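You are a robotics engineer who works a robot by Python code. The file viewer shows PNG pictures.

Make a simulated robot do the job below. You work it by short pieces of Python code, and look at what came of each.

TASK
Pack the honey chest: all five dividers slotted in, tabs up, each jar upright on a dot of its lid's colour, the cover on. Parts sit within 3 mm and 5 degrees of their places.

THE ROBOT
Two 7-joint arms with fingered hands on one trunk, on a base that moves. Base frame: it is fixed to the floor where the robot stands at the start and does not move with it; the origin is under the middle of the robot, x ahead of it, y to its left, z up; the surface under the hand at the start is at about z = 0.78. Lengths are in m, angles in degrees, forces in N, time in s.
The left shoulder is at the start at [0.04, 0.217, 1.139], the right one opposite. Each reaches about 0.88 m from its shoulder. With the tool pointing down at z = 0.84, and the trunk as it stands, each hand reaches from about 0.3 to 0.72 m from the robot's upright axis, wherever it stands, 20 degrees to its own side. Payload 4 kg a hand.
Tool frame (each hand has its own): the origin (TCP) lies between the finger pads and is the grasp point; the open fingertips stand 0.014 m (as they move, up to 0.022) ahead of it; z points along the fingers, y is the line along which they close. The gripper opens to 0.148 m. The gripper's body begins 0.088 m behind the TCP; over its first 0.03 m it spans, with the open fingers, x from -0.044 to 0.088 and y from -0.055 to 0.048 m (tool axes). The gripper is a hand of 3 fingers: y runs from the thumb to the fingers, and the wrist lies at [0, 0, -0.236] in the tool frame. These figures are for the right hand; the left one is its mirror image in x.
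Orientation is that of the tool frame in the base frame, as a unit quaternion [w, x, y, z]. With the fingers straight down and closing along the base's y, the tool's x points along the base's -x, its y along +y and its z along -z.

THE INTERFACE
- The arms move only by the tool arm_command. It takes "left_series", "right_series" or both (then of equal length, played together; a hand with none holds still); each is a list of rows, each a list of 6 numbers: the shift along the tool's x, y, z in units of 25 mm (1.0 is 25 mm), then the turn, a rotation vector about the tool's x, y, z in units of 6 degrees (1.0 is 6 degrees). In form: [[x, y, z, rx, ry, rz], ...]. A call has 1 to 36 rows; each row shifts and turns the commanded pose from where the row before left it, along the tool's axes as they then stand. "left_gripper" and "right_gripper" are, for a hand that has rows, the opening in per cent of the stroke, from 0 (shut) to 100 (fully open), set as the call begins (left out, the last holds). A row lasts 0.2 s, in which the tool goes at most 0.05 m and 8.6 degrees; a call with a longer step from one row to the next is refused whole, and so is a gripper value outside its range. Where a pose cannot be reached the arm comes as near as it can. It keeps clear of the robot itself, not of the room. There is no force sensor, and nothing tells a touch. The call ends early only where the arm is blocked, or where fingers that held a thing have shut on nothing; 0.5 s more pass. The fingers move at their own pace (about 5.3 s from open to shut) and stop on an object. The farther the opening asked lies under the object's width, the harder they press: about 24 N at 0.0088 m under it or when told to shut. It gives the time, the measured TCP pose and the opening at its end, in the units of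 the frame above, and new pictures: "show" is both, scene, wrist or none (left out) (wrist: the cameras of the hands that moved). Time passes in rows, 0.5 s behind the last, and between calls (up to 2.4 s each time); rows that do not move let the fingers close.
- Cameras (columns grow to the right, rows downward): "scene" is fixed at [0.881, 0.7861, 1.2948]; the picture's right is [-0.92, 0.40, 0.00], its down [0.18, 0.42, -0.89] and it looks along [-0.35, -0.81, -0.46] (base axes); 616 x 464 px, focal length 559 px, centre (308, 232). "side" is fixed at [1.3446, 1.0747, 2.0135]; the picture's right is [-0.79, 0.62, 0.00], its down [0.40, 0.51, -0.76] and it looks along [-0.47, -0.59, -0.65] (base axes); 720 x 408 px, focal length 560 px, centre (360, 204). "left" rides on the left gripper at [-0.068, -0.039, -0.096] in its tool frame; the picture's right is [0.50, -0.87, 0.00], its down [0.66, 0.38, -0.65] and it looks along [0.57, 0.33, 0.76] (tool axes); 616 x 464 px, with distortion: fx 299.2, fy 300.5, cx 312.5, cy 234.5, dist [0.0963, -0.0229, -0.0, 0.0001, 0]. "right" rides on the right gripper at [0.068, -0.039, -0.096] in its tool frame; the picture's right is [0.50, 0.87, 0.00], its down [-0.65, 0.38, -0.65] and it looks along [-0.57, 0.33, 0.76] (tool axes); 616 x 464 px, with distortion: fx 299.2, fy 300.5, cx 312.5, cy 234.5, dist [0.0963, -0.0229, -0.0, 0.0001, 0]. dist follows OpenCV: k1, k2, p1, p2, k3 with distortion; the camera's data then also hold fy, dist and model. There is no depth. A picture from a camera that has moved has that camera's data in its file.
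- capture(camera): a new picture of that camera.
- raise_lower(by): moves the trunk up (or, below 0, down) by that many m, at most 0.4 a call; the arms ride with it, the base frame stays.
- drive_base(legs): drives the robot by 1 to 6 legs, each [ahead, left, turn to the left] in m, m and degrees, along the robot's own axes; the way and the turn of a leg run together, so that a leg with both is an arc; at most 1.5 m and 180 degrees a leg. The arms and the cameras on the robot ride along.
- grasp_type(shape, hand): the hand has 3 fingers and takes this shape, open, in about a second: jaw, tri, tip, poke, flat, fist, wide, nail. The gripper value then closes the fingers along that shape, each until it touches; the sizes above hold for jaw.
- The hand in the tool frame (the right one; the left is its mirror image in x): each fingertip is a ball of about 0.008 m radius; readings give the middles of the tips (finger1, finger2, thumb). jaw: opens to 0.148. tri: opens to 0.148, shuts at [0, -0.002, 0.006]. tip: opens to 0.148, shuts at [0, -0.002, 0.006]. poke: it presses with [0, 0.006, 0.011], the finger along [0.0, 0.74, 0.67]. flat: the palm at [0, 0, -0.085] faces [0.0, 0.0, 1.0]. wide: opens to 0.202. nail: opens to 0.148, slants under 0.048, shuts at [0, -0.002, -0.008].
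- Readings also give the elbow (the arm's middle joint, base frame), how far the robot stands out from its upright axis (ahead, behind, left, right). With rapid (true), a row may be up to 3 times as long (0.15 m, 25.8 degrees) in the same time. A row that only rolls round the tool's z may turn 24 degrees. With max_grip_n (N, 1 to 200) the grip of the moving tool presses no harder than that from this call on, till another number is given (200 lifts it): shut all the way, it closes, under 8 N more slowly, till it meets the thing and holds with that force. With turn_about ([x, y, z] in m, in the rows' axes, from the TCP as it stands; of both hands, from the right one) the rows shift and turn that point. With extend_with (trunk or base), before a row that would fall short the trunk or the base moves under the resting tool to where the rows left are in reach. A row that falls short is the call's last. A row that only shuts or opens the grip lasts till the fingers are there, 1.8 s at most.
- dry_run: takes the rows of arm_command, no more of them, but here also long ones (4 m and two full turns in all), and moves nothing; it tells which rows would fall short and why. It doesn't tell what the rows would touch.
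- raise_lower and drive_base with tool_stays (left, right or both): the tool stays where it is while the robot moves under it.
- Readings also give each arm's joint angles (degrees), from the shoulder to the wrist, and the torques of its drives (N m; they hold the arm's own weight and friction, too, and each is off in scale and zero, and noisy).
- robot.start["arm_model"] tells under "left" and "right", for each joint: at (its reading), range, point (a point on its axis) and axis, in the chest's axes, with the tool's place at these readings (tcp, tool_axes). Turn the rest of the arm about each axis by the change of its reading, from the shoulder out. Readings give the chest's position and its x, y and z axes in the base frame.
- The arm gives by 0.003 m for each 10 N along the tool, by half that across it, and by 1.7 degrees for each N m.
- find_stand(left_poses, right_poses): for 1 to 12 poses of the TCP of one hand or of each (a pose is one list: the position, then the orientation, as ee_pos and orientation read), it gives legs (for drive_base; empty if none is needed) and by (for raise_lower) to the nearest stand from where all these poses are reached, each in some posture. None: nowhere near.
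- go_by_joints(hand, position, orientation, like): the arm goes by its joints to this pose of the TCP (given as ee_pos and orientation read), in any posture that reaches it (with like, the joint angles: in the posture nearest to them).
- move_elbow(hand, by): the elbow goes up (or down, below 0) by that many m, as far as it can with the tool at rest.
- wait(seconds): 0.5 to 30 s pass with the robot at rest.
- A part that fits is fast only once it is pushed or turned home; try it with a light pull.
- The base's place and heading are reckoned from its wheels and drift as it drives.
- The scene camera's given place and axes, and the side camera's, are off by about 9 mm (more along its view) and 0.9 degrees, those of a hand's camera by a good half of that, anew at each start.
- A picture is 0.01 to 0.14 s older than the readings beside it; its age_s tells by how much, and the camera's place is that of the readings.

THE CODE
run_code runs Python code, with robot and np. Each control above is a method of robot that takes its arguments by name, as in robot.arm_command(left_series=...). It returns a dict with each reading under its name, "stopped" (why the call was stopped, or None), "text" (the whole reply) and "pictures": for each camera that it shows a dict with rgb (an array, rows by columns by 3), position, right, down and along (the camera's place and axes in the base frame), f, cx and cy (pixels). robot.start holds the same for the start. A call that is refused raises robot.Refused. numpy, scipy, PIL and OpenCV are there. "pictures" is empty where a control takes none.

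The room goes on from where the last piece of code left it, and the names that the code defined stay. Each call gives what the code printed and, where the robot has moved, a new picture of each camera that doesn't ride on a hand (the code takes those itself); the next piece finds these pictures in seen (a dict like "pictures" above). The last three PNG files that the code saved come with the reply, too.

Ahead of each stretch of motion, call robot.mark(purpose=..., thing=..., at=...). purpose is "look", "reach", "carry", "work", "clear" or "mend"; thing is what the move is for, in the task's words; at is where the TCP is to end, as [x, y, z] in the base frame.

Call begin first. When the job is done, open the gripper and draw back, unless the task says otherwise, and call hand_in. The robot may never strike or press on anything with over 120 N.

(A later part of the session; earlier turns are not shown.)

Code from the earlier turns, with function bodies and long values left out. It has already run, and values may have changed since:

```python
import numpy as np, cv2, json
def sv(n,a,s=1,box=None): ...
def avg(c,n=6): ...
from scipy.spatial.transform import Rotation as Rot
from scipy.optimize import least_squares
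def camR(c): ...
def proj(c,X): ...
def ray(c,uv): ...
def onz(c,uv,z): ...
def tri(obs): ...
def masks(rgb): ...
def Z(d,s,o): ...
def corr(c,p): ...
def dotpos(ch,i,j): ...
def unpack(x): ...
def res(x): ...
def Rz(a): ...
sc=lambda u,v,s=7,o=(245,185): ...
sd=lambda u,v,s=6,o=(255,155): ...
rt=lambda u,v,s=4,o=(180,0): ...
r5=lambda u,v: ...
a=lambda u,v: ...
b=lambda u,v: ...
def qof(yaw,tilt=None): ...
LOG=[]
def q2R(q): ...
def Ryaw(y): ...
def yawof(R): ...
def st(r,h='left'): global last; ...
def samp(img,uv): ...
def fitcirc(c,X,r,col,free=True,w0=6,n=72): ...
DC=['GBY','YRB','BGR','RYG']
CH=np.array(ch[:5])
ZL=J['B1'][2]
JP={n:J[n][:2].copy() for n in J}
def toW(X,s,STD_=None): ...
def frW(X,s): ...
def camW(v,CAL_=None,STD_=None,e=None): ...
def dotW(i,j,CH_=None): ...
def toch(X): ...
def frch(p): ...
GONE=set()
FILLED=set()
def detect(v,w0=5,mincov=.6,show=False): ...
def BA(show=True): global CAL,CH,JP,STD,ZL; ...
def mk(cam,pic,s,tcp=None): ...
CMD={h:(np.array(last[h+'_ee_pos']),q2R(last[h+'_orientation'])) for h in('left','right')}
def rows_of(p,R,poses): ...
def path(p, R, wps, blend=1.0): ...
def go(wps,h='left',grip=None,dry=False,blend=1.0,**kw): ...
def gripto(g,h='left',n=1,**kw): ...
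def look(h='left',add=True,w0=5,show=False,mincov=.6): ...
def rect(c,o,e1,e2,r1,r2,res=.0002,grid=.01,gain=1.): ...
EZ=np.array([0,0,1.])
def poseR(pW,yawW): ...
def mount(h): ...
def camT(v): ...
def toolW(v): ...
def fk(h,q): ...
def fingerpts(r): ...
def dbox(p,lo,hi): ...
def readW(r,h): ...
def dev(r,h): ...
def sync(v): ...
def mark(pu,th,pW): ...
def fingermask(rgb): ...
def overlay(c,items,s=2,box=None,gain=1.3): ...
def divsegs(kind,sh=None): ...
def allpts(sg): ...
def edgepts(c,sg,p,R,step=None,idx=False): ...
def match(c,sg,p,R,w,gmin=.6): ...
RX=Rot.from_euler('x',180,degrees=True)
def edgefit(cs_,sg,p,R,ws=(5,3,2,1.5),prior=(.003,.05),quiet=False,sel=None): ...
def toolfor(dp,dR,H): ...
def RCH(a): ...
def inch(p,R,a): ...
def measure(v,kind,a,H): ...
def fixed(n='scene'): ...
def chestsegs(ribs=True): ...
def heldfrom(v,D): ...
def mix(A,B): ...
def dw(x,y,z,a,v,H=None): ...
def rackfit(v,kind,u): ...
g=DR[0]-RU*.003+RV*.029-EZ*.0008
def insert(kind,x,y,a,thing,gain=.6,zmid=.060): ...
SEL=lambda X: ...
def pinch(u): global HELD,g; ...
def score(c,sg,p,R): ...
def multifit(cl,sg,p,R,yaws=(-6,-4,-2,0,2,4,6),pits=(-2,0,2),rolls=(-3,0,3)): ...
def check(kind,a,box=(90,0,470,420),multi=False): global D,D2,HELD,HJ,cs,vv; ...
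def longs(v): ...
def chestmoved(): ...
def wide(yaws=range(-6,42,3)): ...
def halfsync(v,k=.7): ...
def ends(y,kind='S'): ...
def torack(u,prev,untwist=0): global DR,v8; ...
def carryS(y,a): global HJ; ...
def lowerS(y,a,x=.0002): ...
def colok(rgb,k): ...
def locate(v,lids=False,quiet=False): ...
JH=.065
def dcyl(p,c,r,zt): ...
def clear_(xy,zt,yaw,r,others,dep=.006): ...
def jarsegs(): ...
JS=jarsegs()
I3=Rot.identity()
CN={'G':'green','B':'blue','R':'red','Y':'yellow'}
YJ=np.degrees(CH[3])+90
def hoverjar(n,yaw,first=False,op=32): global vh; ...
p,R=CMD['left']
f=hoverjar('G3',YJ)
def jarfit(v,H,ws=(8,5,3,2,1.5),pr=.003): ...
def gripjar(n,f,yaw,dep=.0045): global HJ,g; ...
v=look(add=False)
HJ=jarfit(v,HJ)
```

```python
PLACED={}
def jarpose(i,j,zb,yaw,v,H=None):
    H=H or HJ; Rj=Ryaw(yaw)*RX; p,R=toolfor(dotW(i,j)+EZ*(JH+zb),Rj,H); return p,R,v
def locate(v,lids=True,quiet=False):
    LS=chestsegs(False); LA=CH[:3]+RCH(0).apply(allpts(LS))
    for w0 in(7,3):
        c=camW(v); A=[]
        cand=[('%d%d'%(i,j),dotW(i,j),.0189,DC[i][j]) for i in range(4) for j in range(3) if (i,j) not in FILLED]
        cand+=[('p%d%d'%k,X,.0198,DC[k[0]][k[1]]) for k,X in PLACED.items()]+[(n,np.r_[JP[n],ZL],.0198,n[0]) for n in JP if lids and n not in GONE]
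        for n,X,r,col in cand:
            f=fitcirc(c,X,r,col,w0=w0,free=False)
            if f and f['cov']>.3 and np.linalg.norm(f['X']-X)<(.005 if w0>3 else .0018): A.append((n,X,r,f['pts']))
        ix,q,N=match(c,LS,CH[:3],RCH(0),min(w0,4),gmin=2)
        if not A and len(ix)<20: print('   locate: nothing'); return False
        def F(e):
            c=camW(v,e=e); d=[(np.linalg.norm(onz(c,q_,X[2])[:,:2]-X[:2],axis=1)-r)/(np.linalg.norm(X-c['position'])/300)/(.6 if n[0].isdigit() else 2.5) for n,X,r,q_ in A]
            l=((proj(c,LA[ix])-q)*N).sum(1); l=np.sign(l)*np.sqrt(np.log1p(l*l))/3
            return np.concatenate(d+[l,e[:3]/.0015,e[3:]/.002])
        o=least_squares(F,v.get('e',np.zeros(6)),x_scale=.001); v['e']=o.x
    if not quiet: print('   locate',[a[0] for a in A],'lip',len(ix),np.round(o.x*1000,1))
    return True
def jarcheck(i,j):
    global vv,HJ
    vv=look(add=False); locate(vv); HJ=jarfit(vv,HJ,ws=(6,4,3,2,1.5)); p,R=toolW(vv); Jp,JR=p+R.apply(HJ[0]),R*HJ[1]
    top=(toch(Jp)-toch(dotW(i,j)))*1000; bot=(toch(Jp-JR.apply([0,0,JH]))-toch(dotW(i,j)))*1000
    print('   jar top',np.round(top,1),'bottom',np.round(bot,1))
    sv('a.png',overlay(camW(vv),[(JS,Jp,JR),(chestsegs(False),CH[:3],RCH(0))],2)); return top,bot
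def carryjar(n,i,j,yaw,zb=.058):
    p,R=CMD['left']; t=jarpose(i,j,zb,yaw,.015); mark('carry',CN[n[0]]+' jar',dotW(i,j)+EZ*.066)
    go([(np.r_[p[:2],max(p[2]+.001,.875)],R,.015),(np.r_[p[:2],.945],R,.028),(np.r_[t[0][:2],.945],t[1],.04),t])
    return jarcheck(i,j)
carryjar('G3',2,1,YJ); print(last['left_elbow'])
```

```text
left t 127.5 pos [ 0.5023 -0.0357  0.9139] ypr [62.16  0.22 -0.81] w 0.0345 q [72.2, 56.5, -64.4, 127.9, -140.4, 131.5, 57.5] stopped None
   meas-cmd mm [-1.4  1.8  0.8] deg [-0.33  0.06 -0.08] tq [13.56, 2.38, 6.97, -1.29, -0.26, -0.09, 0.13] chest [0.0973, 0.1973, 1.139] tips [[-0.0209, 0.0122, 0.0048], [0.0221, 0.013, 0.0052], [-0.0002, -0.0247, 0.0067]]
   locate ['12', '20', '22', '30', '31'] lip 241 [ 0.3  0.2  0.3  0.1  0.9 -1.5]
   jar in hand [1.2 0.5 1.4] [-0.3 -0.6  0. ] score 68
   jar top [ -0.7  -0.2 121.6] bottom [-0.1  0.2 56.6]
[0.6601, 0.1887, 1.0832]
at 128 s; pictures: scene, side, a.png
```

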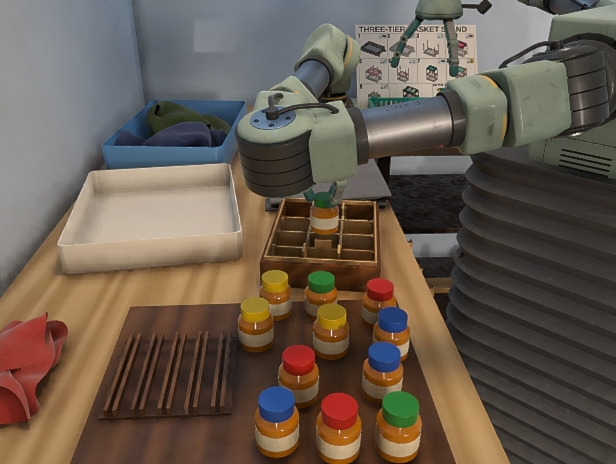

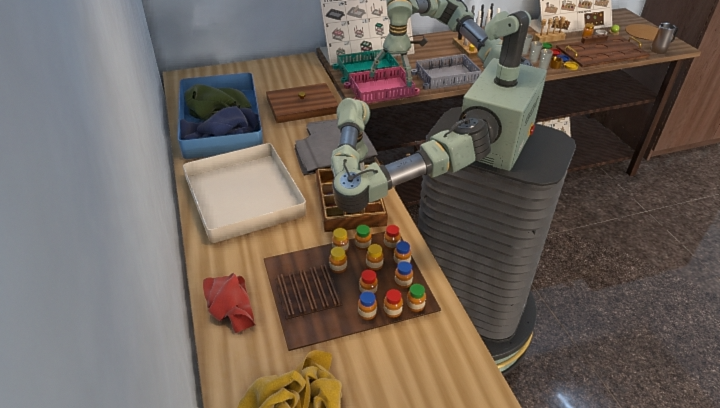

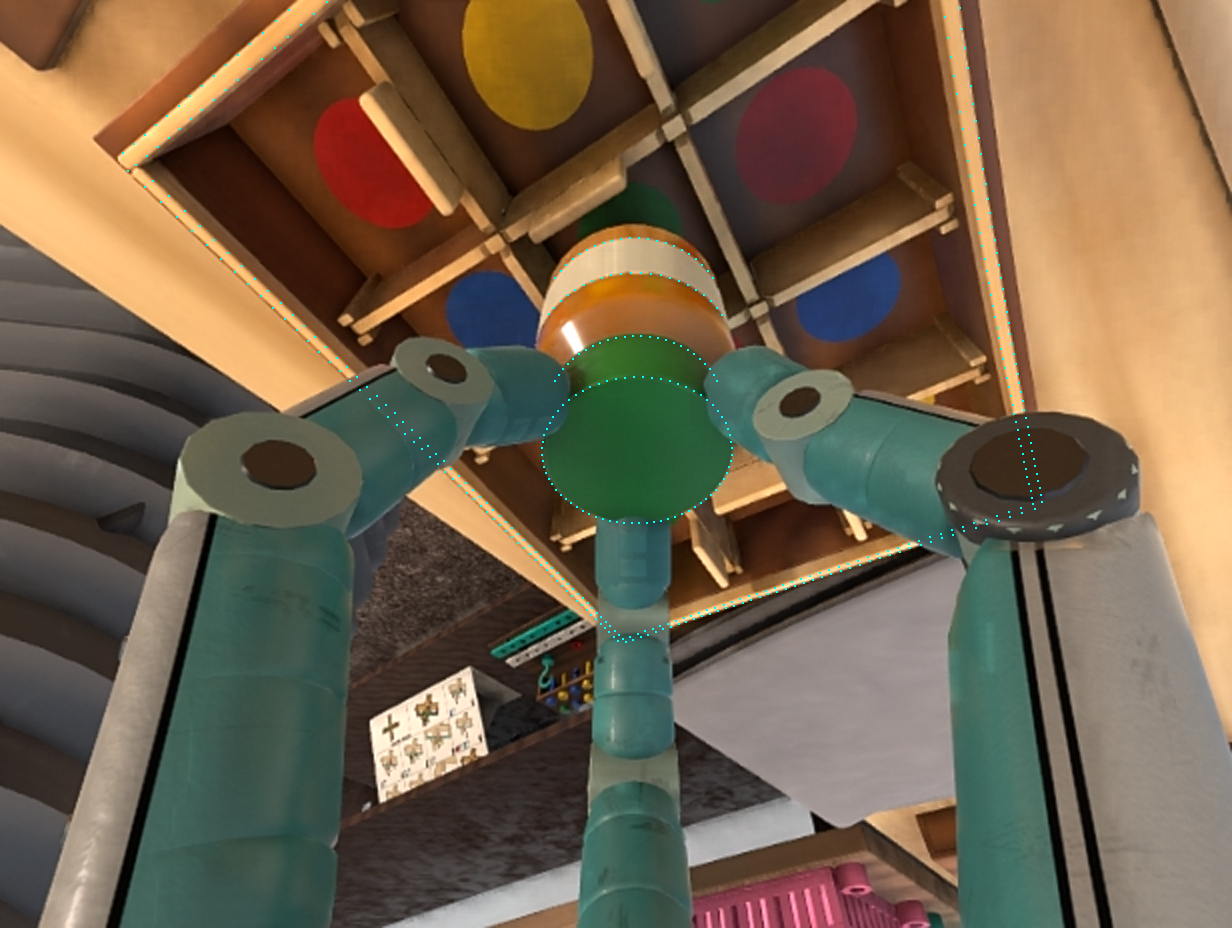

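```python
def lowerjar(i,j,top,bot,zend=-.0005):
    p,R=CMD['left']; d=(top-bot)/1000; tilt=np.degrees(np.hypot(d[0],d[1])/JH)
    if tilt>1.2:
        R=Rot.from_rotvec(.85*np.cross(Rz(CH[3])@d/JH,EZ))*R; e=top[:2]/1000
    else: e=(top[:2]*.35+bot[:2]*.65)/1000
    q=p-Rz(CH[3])@np.r_[e*.85,0]; dz=top[2]/1000-JH-zend
    go([(q-EZ*.003,R,.003),(q-EZ*(dz-.006),R,.013),(q-EZ*dz,R,.005)],blend=.7)
    FILLED.add((i,j)); return jarcheck(i,j)
top,bot=jarcheck(2,1); top,bot=lowerjar(2,1,top,bot)
```

```text
locate ['12', '20', '22', '30', '31'] lip 240 [ 0.3  0.2  0.3  0.1  1.  -1.5]
   jar in hand [1.3 0.5 1.4] [-0.2 -0.6  0. ] score 68
   jar top [ -0.7  -0.2 121.5] bottom [-0.1  0.2 56.6]
left t 129.4 pos [ 0.5047 -0.0372  0.8567] ypr [62.16  0.22 -0.81] w 0.0345 q [64.0, 56.6, -65.9, 126.9, -144.5, 124.1, 59.6] stopped None
   meas-cmd mm [0.7 0.5 0.7] deg [-0.33  0.06 -0.08] tq [12.95, 3.4, 6.88, -0.23, -0.35, -0.22, 0.2] chest [0.0974, 0.1974, 1.139] tips [[-0.0209, 0.0122, 0.0048], [0.0221, 0.013, 0.0052], [-0.0002, -0.0247, 0.0067]]
   locate ['22', '30', '31'] lip 193 [1.9 0.2 0.1 0.2 1.1 0.7]
   jar in hand [0.8 0.1 1.5] [-1.  -0.4 -0. ] score 62
   jar top [ 1.5  0.5 65.6] bottom [1.2 0.7 0.6]
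at 129 s; pictures: scene, side, a.png
```

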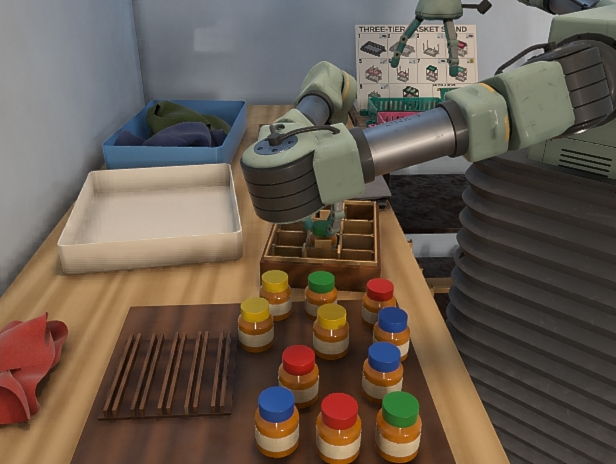

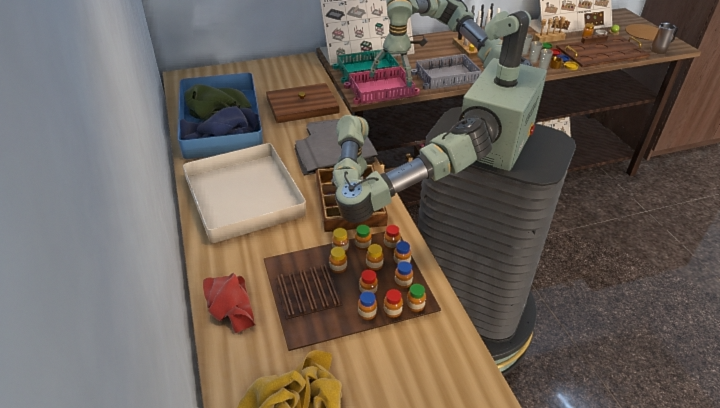

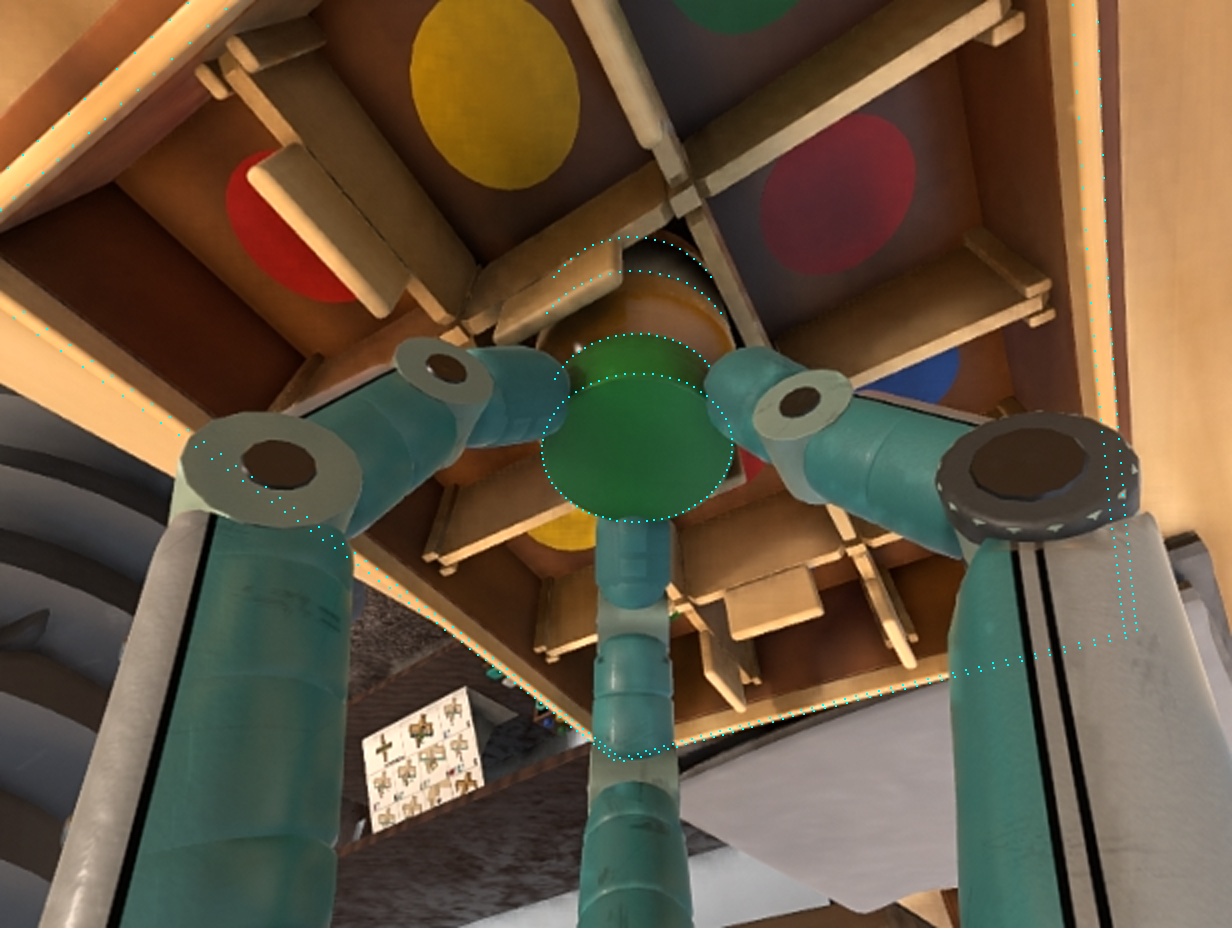

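```python
def setdown(n,i,j,top,bot,zend=-.0008,op=31):
    p,R=CMD['left']; e=(top[:2]*.6+bot[:2]*.4)/1000; q=p-Rz(CH[3])@np.r_[e*.8,0]; dz=top[2]/1000-JH-zend
    go([(q-EZ*dz*.3,R,.002),(q-EZ*dz,R,.003)],blend=.5)
    top,bot=jarcheck(i,j)
    if np.hypot(*top[:2])>2 or top[2]>66.6: print('NOT SEATED'); return False
    mark('clear',CN[n[0]]+' jar',np.r_[q[:2],.905]); gripto(op)
    v=look(add=False); locate(v); c=camW(v); X=dotW(i,j)+EZ*JH; f=fitcirc(c,X,.0198,n[0],w0=8,free=False); f2=fitcirc(c,f['X'],.0198,n[0],w0=4)
    PLACED[(i,j)]=f['X']; print('   PLACED',n,(i,j),np.round((toch(f['X'])-toch(X))*1000,1),round(f['cov'],2),'r',round(f2['r']*1000,2))
    sv('a.png',overlay(c,[(JS,f['X'],I3),(chestsegs(False),CH[:3],RCH(0))],2)); return True
setdown('G3',2,1,top,bot)
```

```text
left t 130.3 pos [ 0.5029 -0.0367  0.8563] ypr [62.16  0.22 -0.81] w 0.0345 q [63.9, 56.5, -66.0, 127.0, -144.7, 124.1, 59.8] stopped None
   meas-cmd mm [0.1 0.9 1.7] deg [-0.33  0.06 -0.08] tq [13.42, 2.7, 6.54, 0.32, -0.17, 0.04, 0.24] chest [0.0973, 0.1975, 1.139] tips [[-0.0209, 0.0122, 0.0048], [0.0221, 0.013, 0.0052], [-0.0002, -0.0247, 0.0067]]
   locate ['22', '30', '31'] lip 193 [ 1.7 -1.8 -0.5 -0.9  0.3 -1.5]
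   jar in hand [ 0.5 -0.1  0.9] [-0.5  0.4 -0. ] score 67
   jar top [ 1.2  0.3 65. ] bottom [ 1.5 -0.3 -0. ]
left t 131.4 pos [ 0.5028 -0.037   0.8559] ypr [62.16  0.22 -0.81] w 0.0452 q [63.9, 56.4, -66.0, 126.9, -144.7, 124.0, 59.8] stopped None
   meas-cmd mm [0.  0.6 1.3] deg [-0.33  0.06 -0.08] tq [12.6, 3.74, 6.56, 0.15, -0.33, -0.06, 0.22] chest [0.0972, 0.1975, 1.139] tips [[-0.0262, 0.0155, 0.0053], [0.0257, 0.0153, 0.0062], [0.0006, -0.03, 0.0066]]
   locate ['22', '30', '31'] lip 195 [ 1.6 -1.8 -0.5 -1.3  0.2 -1.5]
   PLACED G3 (2, 1) [1.7 0.3 0. ] 0.47 r 19.93
at 131 s; pictures: scene, side, a.png
```

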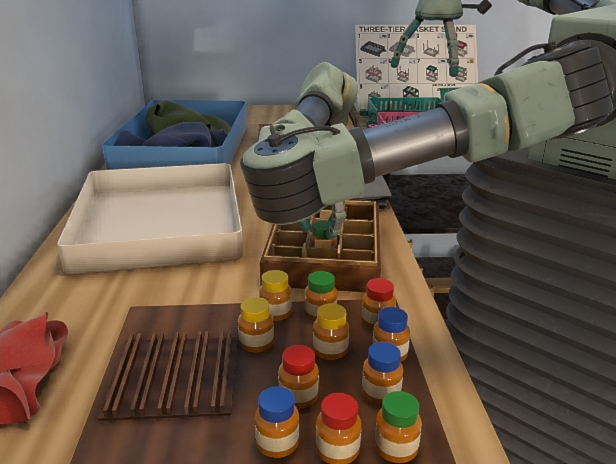

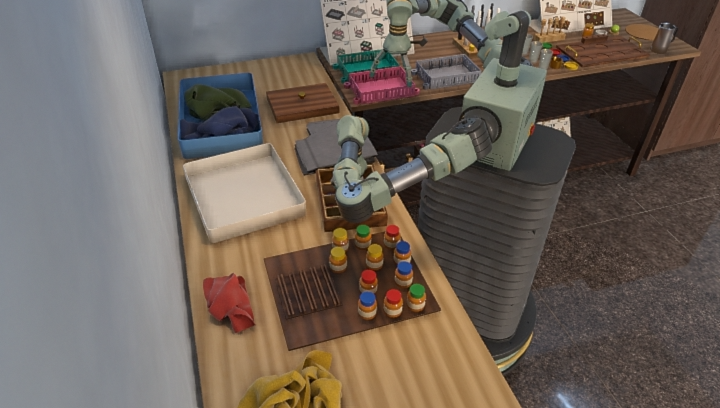

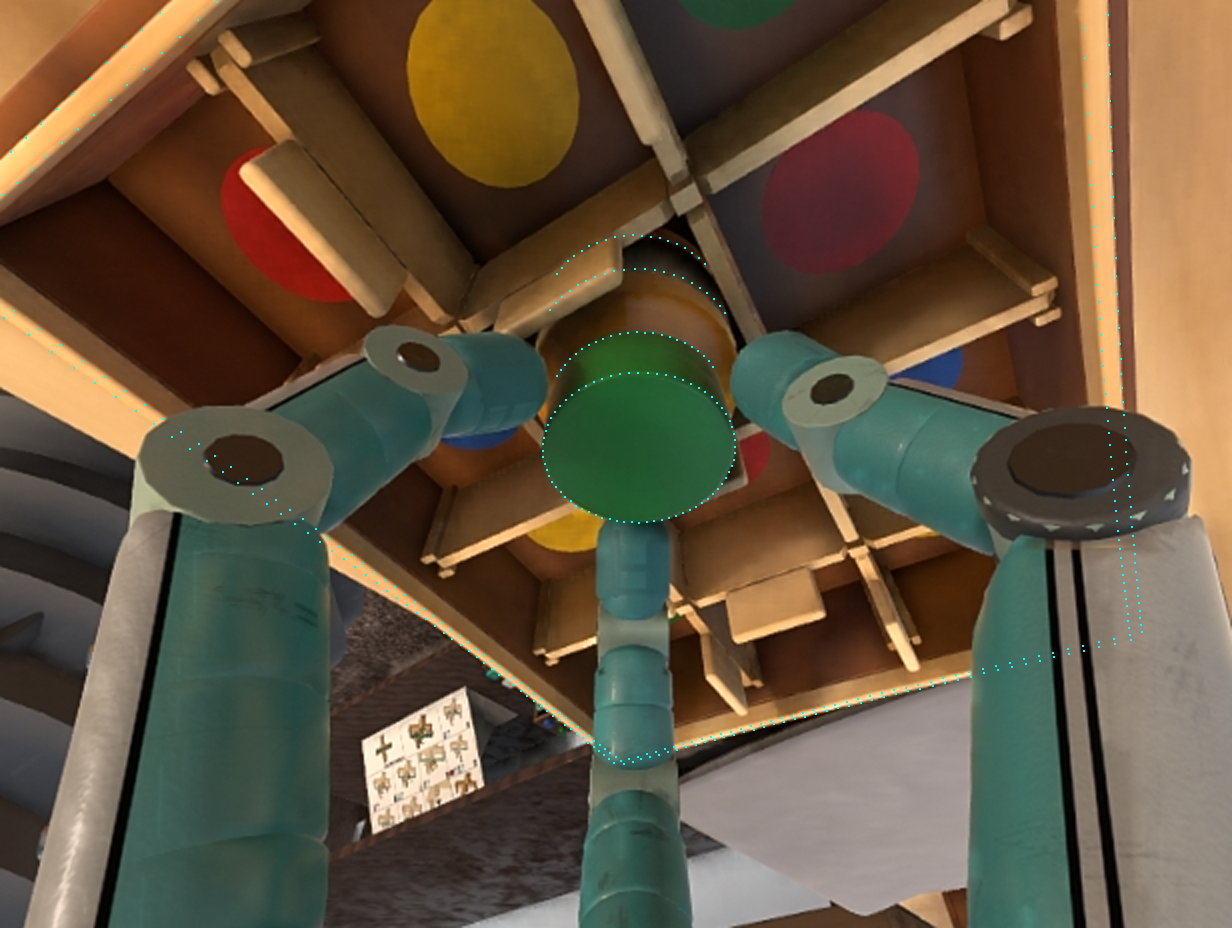

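```python
def fetch(n,i,j,yaw,dep=.0045,yaw2=None):
    f=hoverjar(n,yaw,op=None)
    if f['cov']<.35 or np.linalg.norm(f['X'][:2]-JP[n])>.005: print('LID?'); return None
    r=gripjar(n,f,yaw,dep)
    if not(.031<r['left_width']<.041) or HJ[0][2]>.0028 or np.hypot(*HJ[0][:2])>.003: print('GRIP?'); return None
    return carryjar(n,i,j,yaw if yaw2 is None else yaw2)
tb=fetch('B3',0,1,YJ)
```

```text
left t 135.1 pos [0.7294 0.3432 0.8825] ypr [62.01  0.22 -0.14] w 0.0457 q [61.9, 121.4, -84.1, 108.9, -104.7, 80.3, 0.4] stopped None
   meas-cmd mm [2.2 1.8 0.7] deg [-0.26 -0.02 -0.24] tq [-2.23, 7.42, 6.55, -2.67, -0.19, -0.06, 0.19] chest [0.0973, 0.1989, 1.1392] tips [[-0.0262, 0.0155, 0.0053], [0.0267, 0.0156, 0.0065], [0.0006, -0.03, 0.0066]]
   lid off [1.  2.2 0. ] cov 0.61 lid-tool [ -1.   -0.3 -27.6] free r 19.74
   sync mm [2.  2.5 0.6] [-0.11 -0.06 -0.06]
left t 136.4 pos [0.7274 0.3429 0.8555] ypr [62.01  0.22 -0.14] w 0.0457 q [62.9, 119.7, -88.9, 108.7, -105.4, 75.7, 3.1] stopped None
   meas-cmd mm [-0.8 -0.6 -0.8] deg [-0.26 -0.02 -0.24] tq [-1.7, 7.46, 6.53, -2.03, -0.28, -0.18, 0.23] chest [0.0973, 0.1988, 1.1392] tips [[-0.0262, 0.0155, 0.0053], [0.0267, 0.0156, 0.0065], [0.0006, -0.03, 0.0066]]
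   jar in hand [-1.2 -0.3  0.1] [-0.5  0.3  0. ] score 82
left t 137.8 pos [0.7272 0.343  0.8555] ypr [62.01  0.22 -0.14] w 0.0354 q [62.9, 119.8, -88.9, 108.8, -105.4, 75.7, 3.2] stopped None
   meas-cmd mm [-1.  -0.5 -0.8] deg [-0.26 -0.02 -0.24] tq [-1.63, 7.77, 6.81, -1.86, -0.3, -0.15, 0.21] chest [0.0974, 0.1988, 1.1392] tips [[-0.0215, 0.0126, 0.0066], [0.0212, 0.0128, 0.0055], [-0.0005, -0.0241, 0.0059]]
   jar in hand [-1.   0.5 -0.3] [-0.5  0.4 -0. ] score 67
left t 142.9 pos [ 0.4451 -0.1492  0.9096] ypr [62.26 -0.27 -0.43] w 0.0346 q [79.6, 36.9, -73.5, 110.1, -141.3, 128.9, 61.7] stopped None
   meas-cmd mm [-1.7 -2.4 -2.3] deg [-0.06  0.12  0.02] tq [17.27, -0.32, 7.8, -0.27, -0.31, -0.17, 0.24] chest [0.0963, 0.1954, 1.1373] tips [[-0.0216, 0.0133, 0.0048], [0.0202, 0.0124, 0.0046], [-0.0005, -0.0241, 0.0059]]
   locate ['00', '10', '11'] lip 127 [ 0.9  0.1  1.4 -0.2 -0.3 -0.9]
   jar in hand [0.3 1.3 1.6] [-0.3  0.1  0. ] score 55
   jar top [ -0.1  -3.5 118.8] bottom [-0.  -3.3 53.8]
at 143 s; pictures: scene, side, a.png
```

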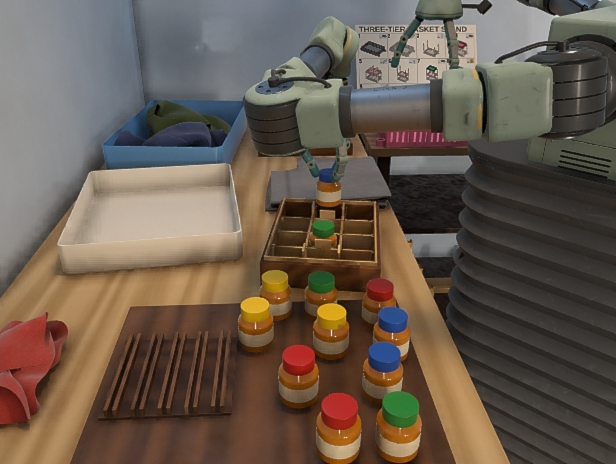

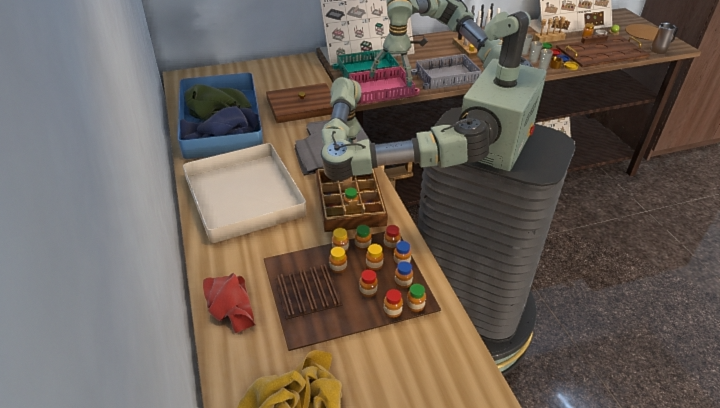

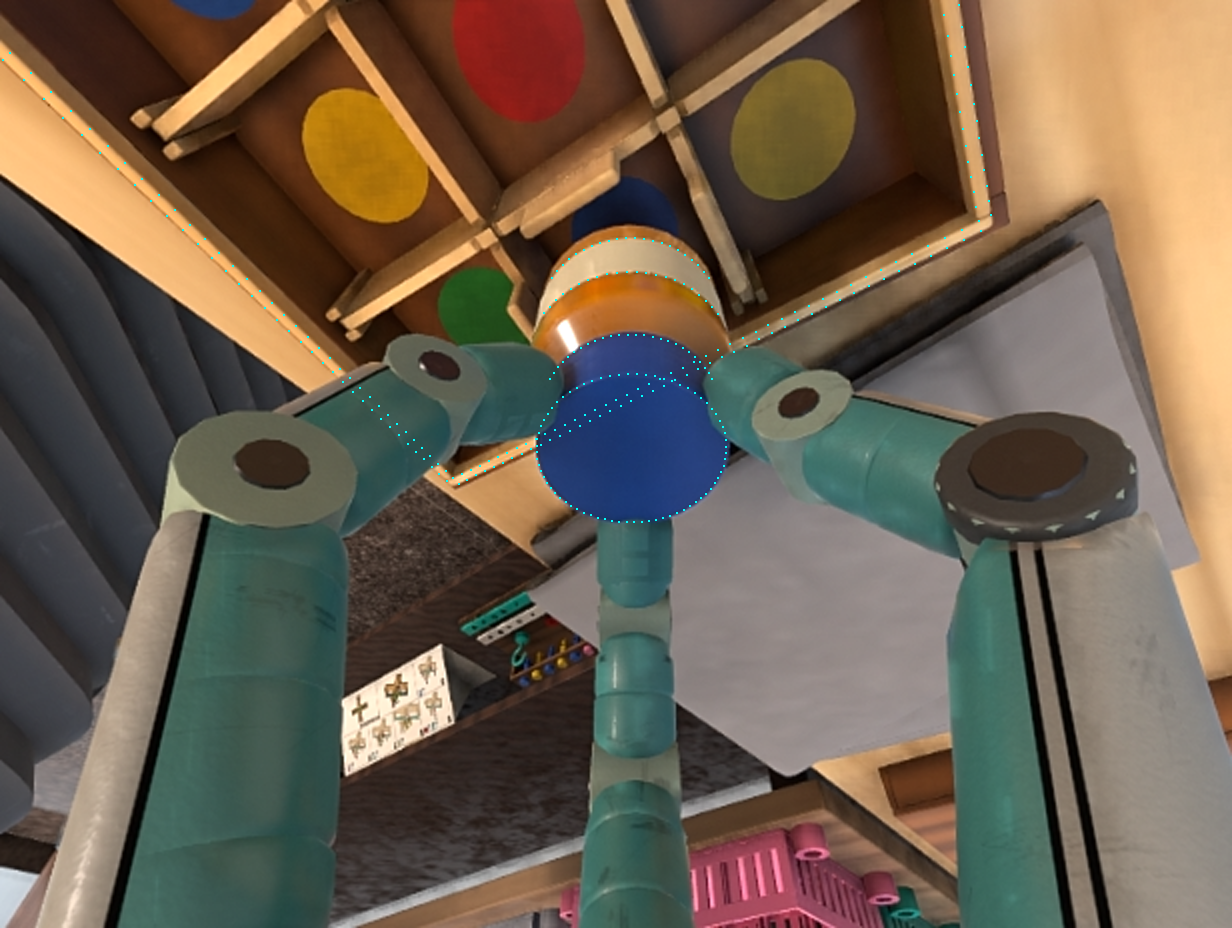

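```python
def jarcheck(i,j):
    global vv,HJ
    vv=look(add=False); locate(vv); H=jarfit(vv,HJ,ws=(6,4,3,2,1.5))
    d=H[0]-camT(vv)['position']; d/=np.linalg.norm(d); HJ=(H[0]-.7*d*((H[0]-[.0002,.0001,Z0])@d),H[1])
    p,R=toolW(vv); Jp,JR=p+R.apply(HJ[0]),R*HJ[1]
    top=(toch(Jp)-toch(dotW(i,j)))*1000; bot=(toch(Jp-JR.apply([0,0,JH]))-toch(dotW(i,j)))*1000
    print('   jar top',np.round(top,1),'bottom',np.round(bot,1))
    sv('a.png',overlay(camW(vv),[(JS,Jp,JR),(chestsegs(False),CH[:3],RCH(0))],2)); return top,bot
def lowerjar(i,j,top,bot,zend=.005):
    p,R=CMD['left']; d=(top-bot)/1000; tilt=np.degrees(np.hypot(d[0],d[1])/JH)
    if tilt>1.5:
        R=Rot.from_rotvec(.8*np.cross(Rz(CH[3])@d/JH,EZ))*R; e=top[:2]/1000
    else: e=(top[:2]*.5+bot[:2]*.5)/1000
    q=p-Rz(CH[3])@np.r_[e*.8,0]; dz=top[2]/1000-JH-zend
    go([(q-EZ*.001,R,.003),(q-EZ*.008,R,.007),(q-EZ*dz,R,.013)],blend=.7)
    FILLED.add((i,j)); return jarcheck(i,j)
def put(n,i,j,tb):
    if tb is None or np.hypot(*tb[0][:2])>6 or abs(tb[0][2]-123)>6: print('HOVER?'); return False
    top,bot=lowerjar(i,j,*tb)
    if np.hypot(*top[:2])>3 or abs(top[2]-70)>2.5 or np.hypot(*(top-bot)[:2])>2.5: print('LOW?'); return False
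    return setdown(n,i,j,top,bot)
Z0=.0003
print(put('B3',0,1,jarcheck(0,1)))
```

```text
locate ['00', '10', '11'] lip 127 [ 0.9  0.1  1.4 -0.2 -0.3 -0.9]
   jar in hand [0.2 1.3 1.7] [-0.3  0.4 -0. ] score 58
   jar top [  0.2  -2.8 119.5] bottom [ 0.3 -2.9 54.5]
left t 144.7 pos [ 0.4459 -0.146   0.8612] ypr [62.26 -0.27 -0.43] w 0.0345 q [73.8, 37.3, -74.6, 110.1, -144.1, 124.0, 63.5] stopped None
   meas-cmd mm [-1.7 -1.3 -1.2] deg [-0.06  0.12  0.02] tq [17.12, 0.14, 7.36, -0.06, -0.3, -0.17, 0.19] chest [0.0963, 0.1954, 1.1373] tips [[-0.0226, 0.0117, 0.0051], [0.0202, 0.0124, 0.0046], [-0.0005, -0.0241, 0.0059]]
   locate ['02', '10', '11', '20'] lip 105 [ 0.9 -0.8  0.  -0.3  0.   0.1]
   jar in hand [-0.4  0.5 -0. ] [-1.5 -1.7  0. ] score 47
   jar top [ 0.1 -0.5 70.8] bottom [-1.2  1.8  5.9]
LOW?
False
at 145 s; pictures: scene, side, a.png
```

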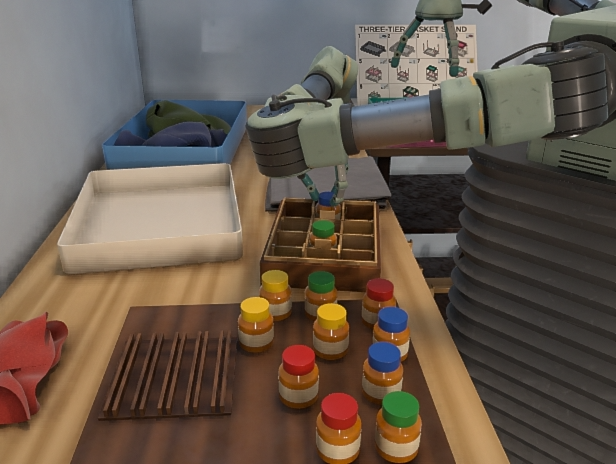

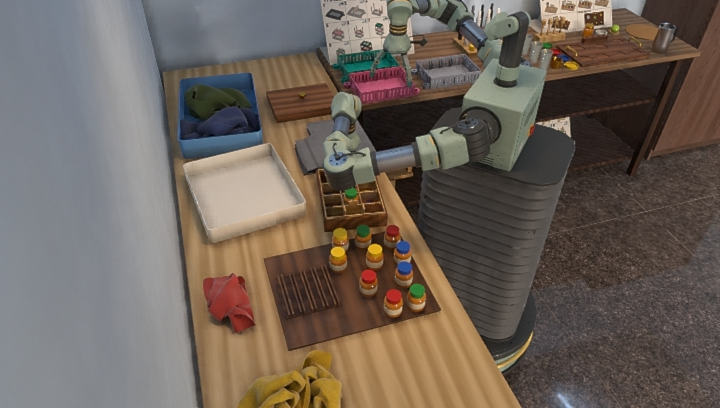

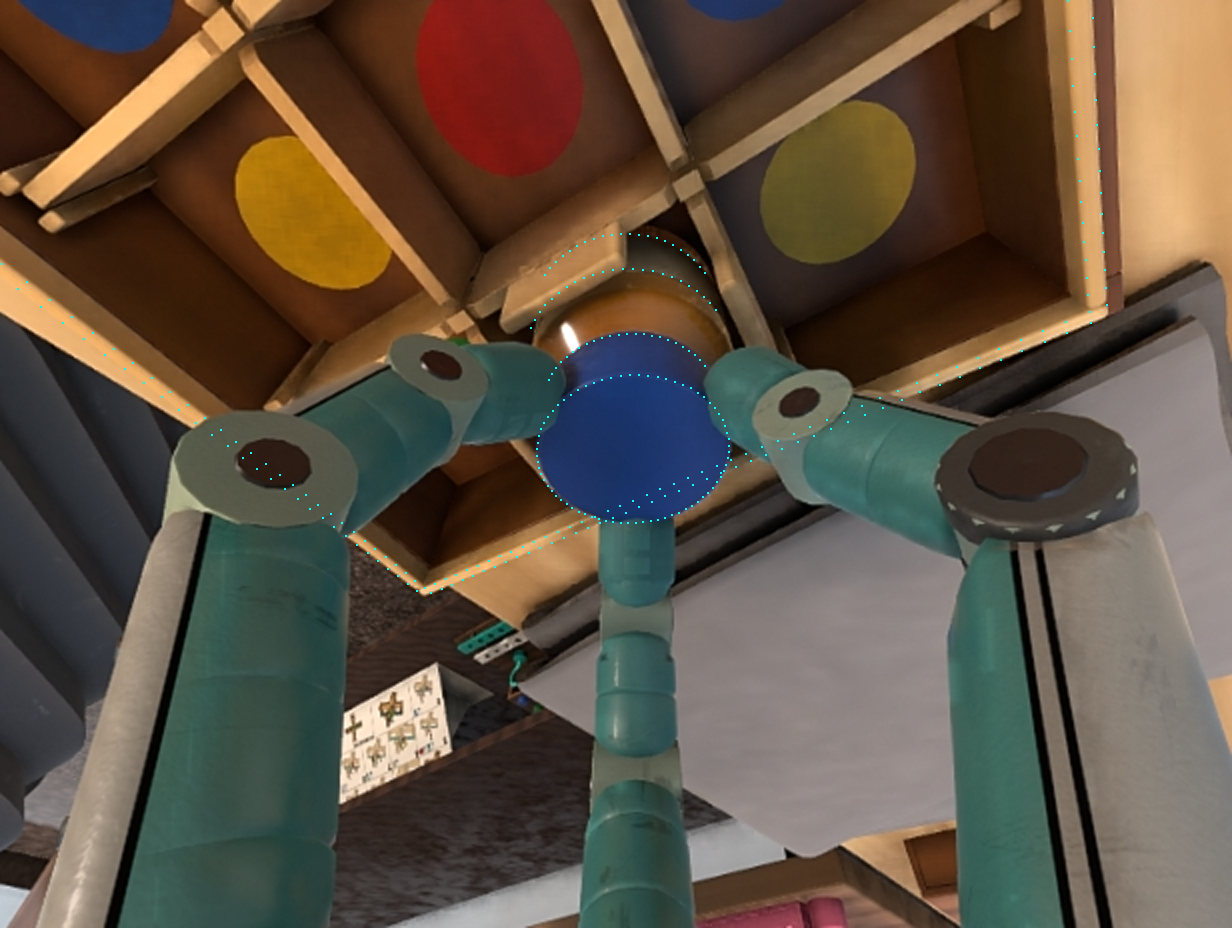

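```python
def jarcheck(i,j):
    global vv,HJ
    vv=look(add=False); locate(vv)
    if (i,j) in FILLED:
        H=edgefit([camT(vv)],JS,*HJ,ws=(6,4,3,2,1.5),prior=(.003,1e-4),quiet=True,sel=lambda X:X[:,2]>-.02); print('   jar in hand',np.round(H[0]*1000,1))
    else: H=jarfit(vv,HJ,ws=(6,4,3,2,1.5))
    d=H[0]-camT(vv)['position']; d/=np.linalg.norm(d); HJ=(H[0]-.7*d*((H[0]-[.0002,.0001,Z0])@d),H[1])
    p,R=toolW(vv); Jp,JR=p+R.apply(HJ[0]),R*HJ[1]
    top=(toch(Jp)-toch(dotW(i,j)))*1000; bot=(toch(Jp-JR.apply([0,0,JH]))-toch(dotW(i,j)))*1000
    print('   jar top',np.round(top,1),'bottom',np.round(bot,1))
    sv('a.png',overlay(camW(vv),[(JS,Jp,JR),(chestsegs(False),CH[:3],RCH(0))],2)); return top,bot
HJ=(HJ[0],Rot.from_rotvec(np.radians([-.4,.3,0]))*RX)
print(setdown('B3',0,1,*jarcheck(0,1)))
```

```text
locate ['02', '10', '11', '20'] lip 104 [ 0.9 -0.8  0.  -0.4  0.1  0.1]
   jar in hand [-0.6  0.3  0.4]
   jar top [ 0.3 -0.2 70.5] bottom [ 0.3 -0.2  5.5]
left t 145.8 pos [ 0.446  -0.1456  0.8562] ypr [62.26 -0.27 -0.43] w 0.0345 q [73.0, 37.4, -74.7, 110.2, -144.5, 123.4, 63.8] stopped None
   meas-cmd mm [-1.5 -1.1  0.1] deg [-0.06  0.12  0.02] tq [16.4, 1.26, 7.25, 0.23, -0.43, -0.23, 0.24] chest [0.0963, 0.1955, 1.1374] tips [[-0.0226, 0.0117, 0.0051], [0.0202, 0.0124, 0.0046], [-0.0005, -0.0241, 0.0059]]
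   locate ['02', '10', '11', '20'] lip 108 [ 1.5  0.1  0.7 -0.6 -0.4 -2. ]
   jar in hand [-1.   0.  -0.4]
   jar top [-0.2  0.6 65.1] bottom [-0.2  0.6  0.1]
left t 147.7 pos [ 0.4457 -0.1442  0.8532] ypr [62.26 -0.27 -0.43] w 0.046 q [72.9, 37.4, -74.7, 110.0, -144.6, 123.2, 63.7] stopped None
   meas-cmd mm [-1.8  0.3 -2.9] deg [-0.06  0.12  0.02] tq [16.0, 1.33, 7.1, -0.44, -0.17, -0.12, 0.15] chest [0.0961, 0.1955, 1.1373] tips [[-0.0259, 0.0151, 0.0058], [0.0265, 0.0143, 0.0061], [0.0004, -0.0309, 0.006]]
   locate ['02', '10', '11', '20'] lip 110 [ 1.  -1.1 -0.1 -0.5  0.4 -1.3]
   PLACED B3 (0, 1) [-0.3  0.8  0. ] 0.5 r 19.92
True
at 148 s; pictures: scene, side, a.png
```

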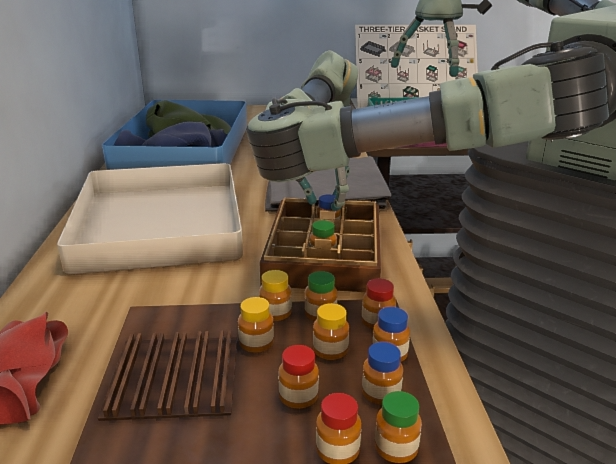

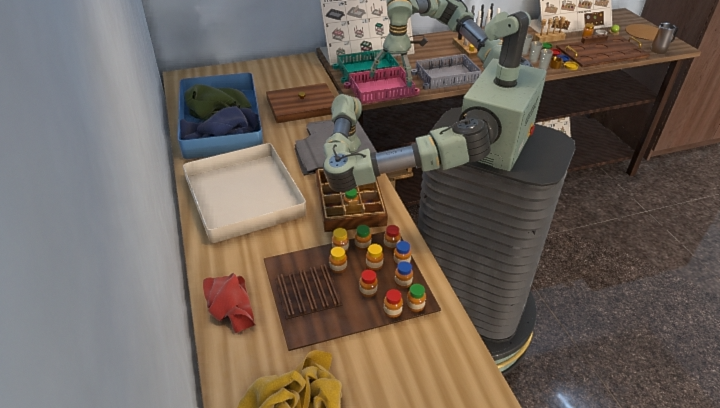

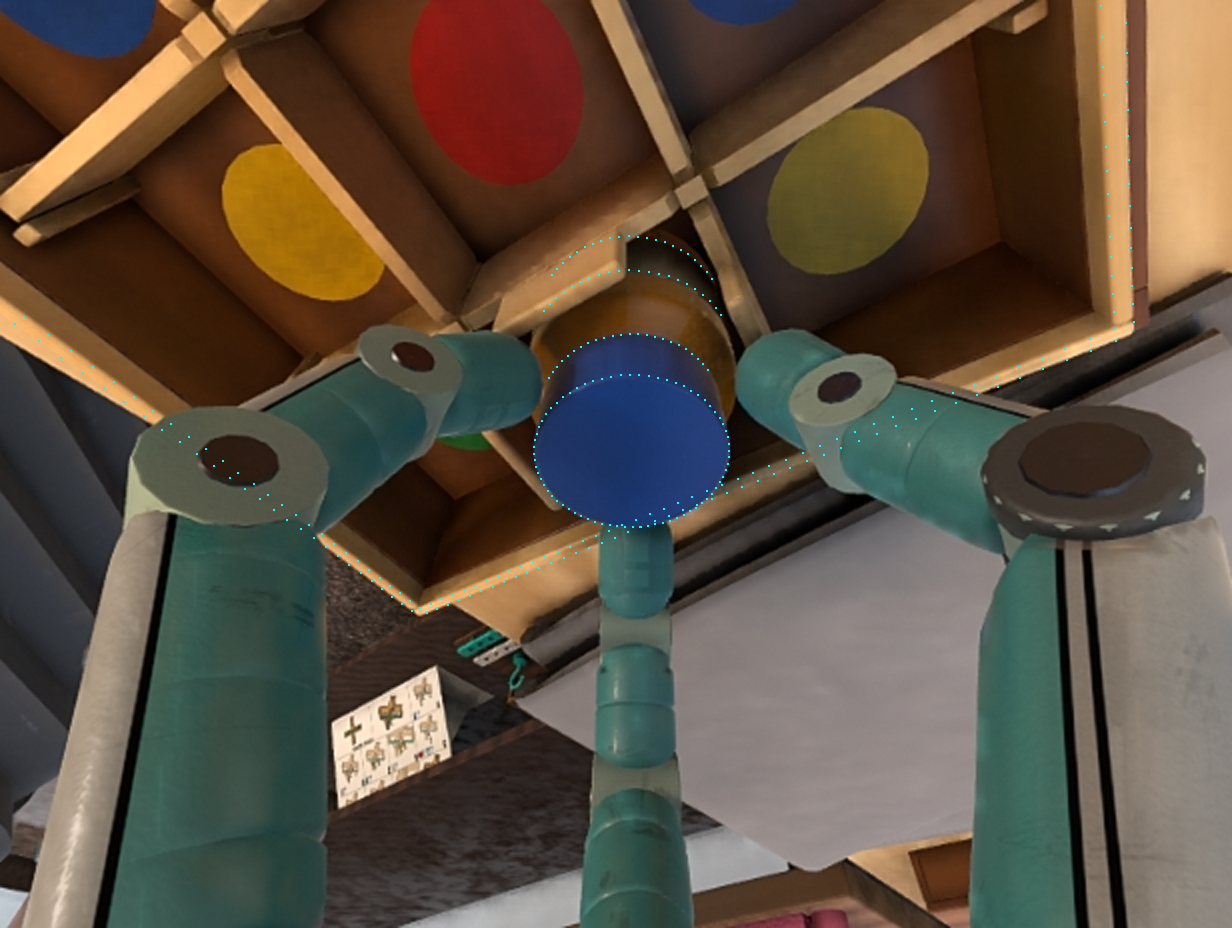

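```python
def dojar(n,i,j,yaw,dep=.0045,yaw2=None):
    global Z0
    assert DC[i][j]==n[0] and (i,j) not in FILLED
    Z0=.0048-dep
    return put(n,i,j,fetch(n,i,j,yaw,dep,yaw2))
def st(r,h='left'):
    global last
    last=r; LOG.append({k:v for k,v in r.items() if k!='pictures'})
    print(h[0],'t',r['time'],np.array(r[h+'_ee_pos']),'w',r[h+'_width'],'q',np.round(r[h+'_joint angles']).astype(int),'elb',round(r[h+'_elbow'][2],2),r['stopped'] or '',end='')
    if r['stopped']: raise RuntimeError(r['stopped'])
def dev(r,h):
    p,R=readW(r,h); print(' dev',np.round((p-CMD[h][0])*1000,1),np.round(np.degrees((R*CMD[h][1].inv()).as_rotvec()),1))
carryjar.__defaults__=(.059,)
print(dojar('R2',1,1,YJ))
```

```text
l t 152.1 [0.6761 0.2803 0.8822] w 0.0471 q [  66  118  -82  123 -113   87   17] elb 1.2  dev [-1.2 -0.8  0.4] [ 0.1  0.2 -0.2]
   lid off [-2.2 -0.3  0. ] cov 0.68 lid-tool [ -0.5   1.2 -27.8] free r 20.06
   sync mm [-1.7 -1.5  0.8] [ 0.17  0.26 -0.07]
l t 153.4 [0.6756 0.2803 0.8562] w 0.0471 q [  67  117  -88  123 -115   81   20] elb 1.19  dev [ 0.5 -0.5 -0.1] [ 0.1 -0.1  0. ]
   jar in hand [-2.2 -1.1  1.6] [-0.4  0.5 -0. ] score 82
l t 154.7 [0.6765 0.281  0.8576] w 0.035 q [  67  117  -88  123 -115   81   20] elb 1.19  dev [1.4 0.2 1.3] [ 0.1 -0.1  0. ]
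   jar in hand [-1.3 -0.2  1.4] [-0.3  0.3  0. ] score 76
l t 158.9 [ 0.4737 -0.0918  0.9103] w 0.0352 q [  77   46  -70  120 -141  132   60] elb 1.09  dev [-0.6  1.  -4.2] [-0.  -0.2  0. ]
   locate ['02', '10', '12', '20', 'p21'] lip 175 [ 0.4 -1.4  0.1  1.5  0.5 -0.1]
   jar in hand [-1.4 -0.   1.1] [-0.3  0.8 -0. ] score 75
   jar top [  1.2   0.1 120.6] bottom [ 1.4 -0.4 55.6]
l t 160.7 [ 0.4737 -0.0915  0.8629] w 0.0352 q [  70   46  -71  119 -145  126   62] elb 1.05  dev [ 0.3  0.7 -1. ] [-0.  -0.2  0. ]
   locate ['12', '20', 'p21', 'p01'] lip 138 [-0.1 -0.4 -0.3  0.8  0.2 -1.4]
   jar in hand [-2.1 -0.9  0.1]
   jar top [ 1.7 -0.2 71.7] bottom [ 1.9 -0.8  6.7]
l t 162.1 [ 0.473  -0.0922  0.8549] w 0.0352 q [  69   46  -71  119 -145  125   62] elb 1.05  dev [ 0.7 -1.  -1.6] [-0.1 -0.2  0. ]
   locate ['12', '20', 'p21', 'p01'] lip 133 [ 1.2 -0.5  0.1 -0.5  0.4 -1.8]
   jar in hand [-2.3 -0.9 -0.5]
   jar top [ 0.2  0.2 64.4] bottom [ 0.6 -0.3 -0.6]
l t 163.3 [ 0.4737 -0.0919  0.8554] w 0.045 q [  69   46  -71  119 -145  125   62] elb 1.05  dev [ 1.4 -0.7 -1.1] [-0.1 -0.2  0. ]
   locate ['12', '20', 'p21', 'p01'] lip 141 [ 1.6 -0.5 -1.9  0.5  0.4 -0.3]
   PLACED R2 (1, 1) [0.5 0.3 0. ] 0.46 r 19.93
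True
at 163 s; pictures: scene, side, a.png
```

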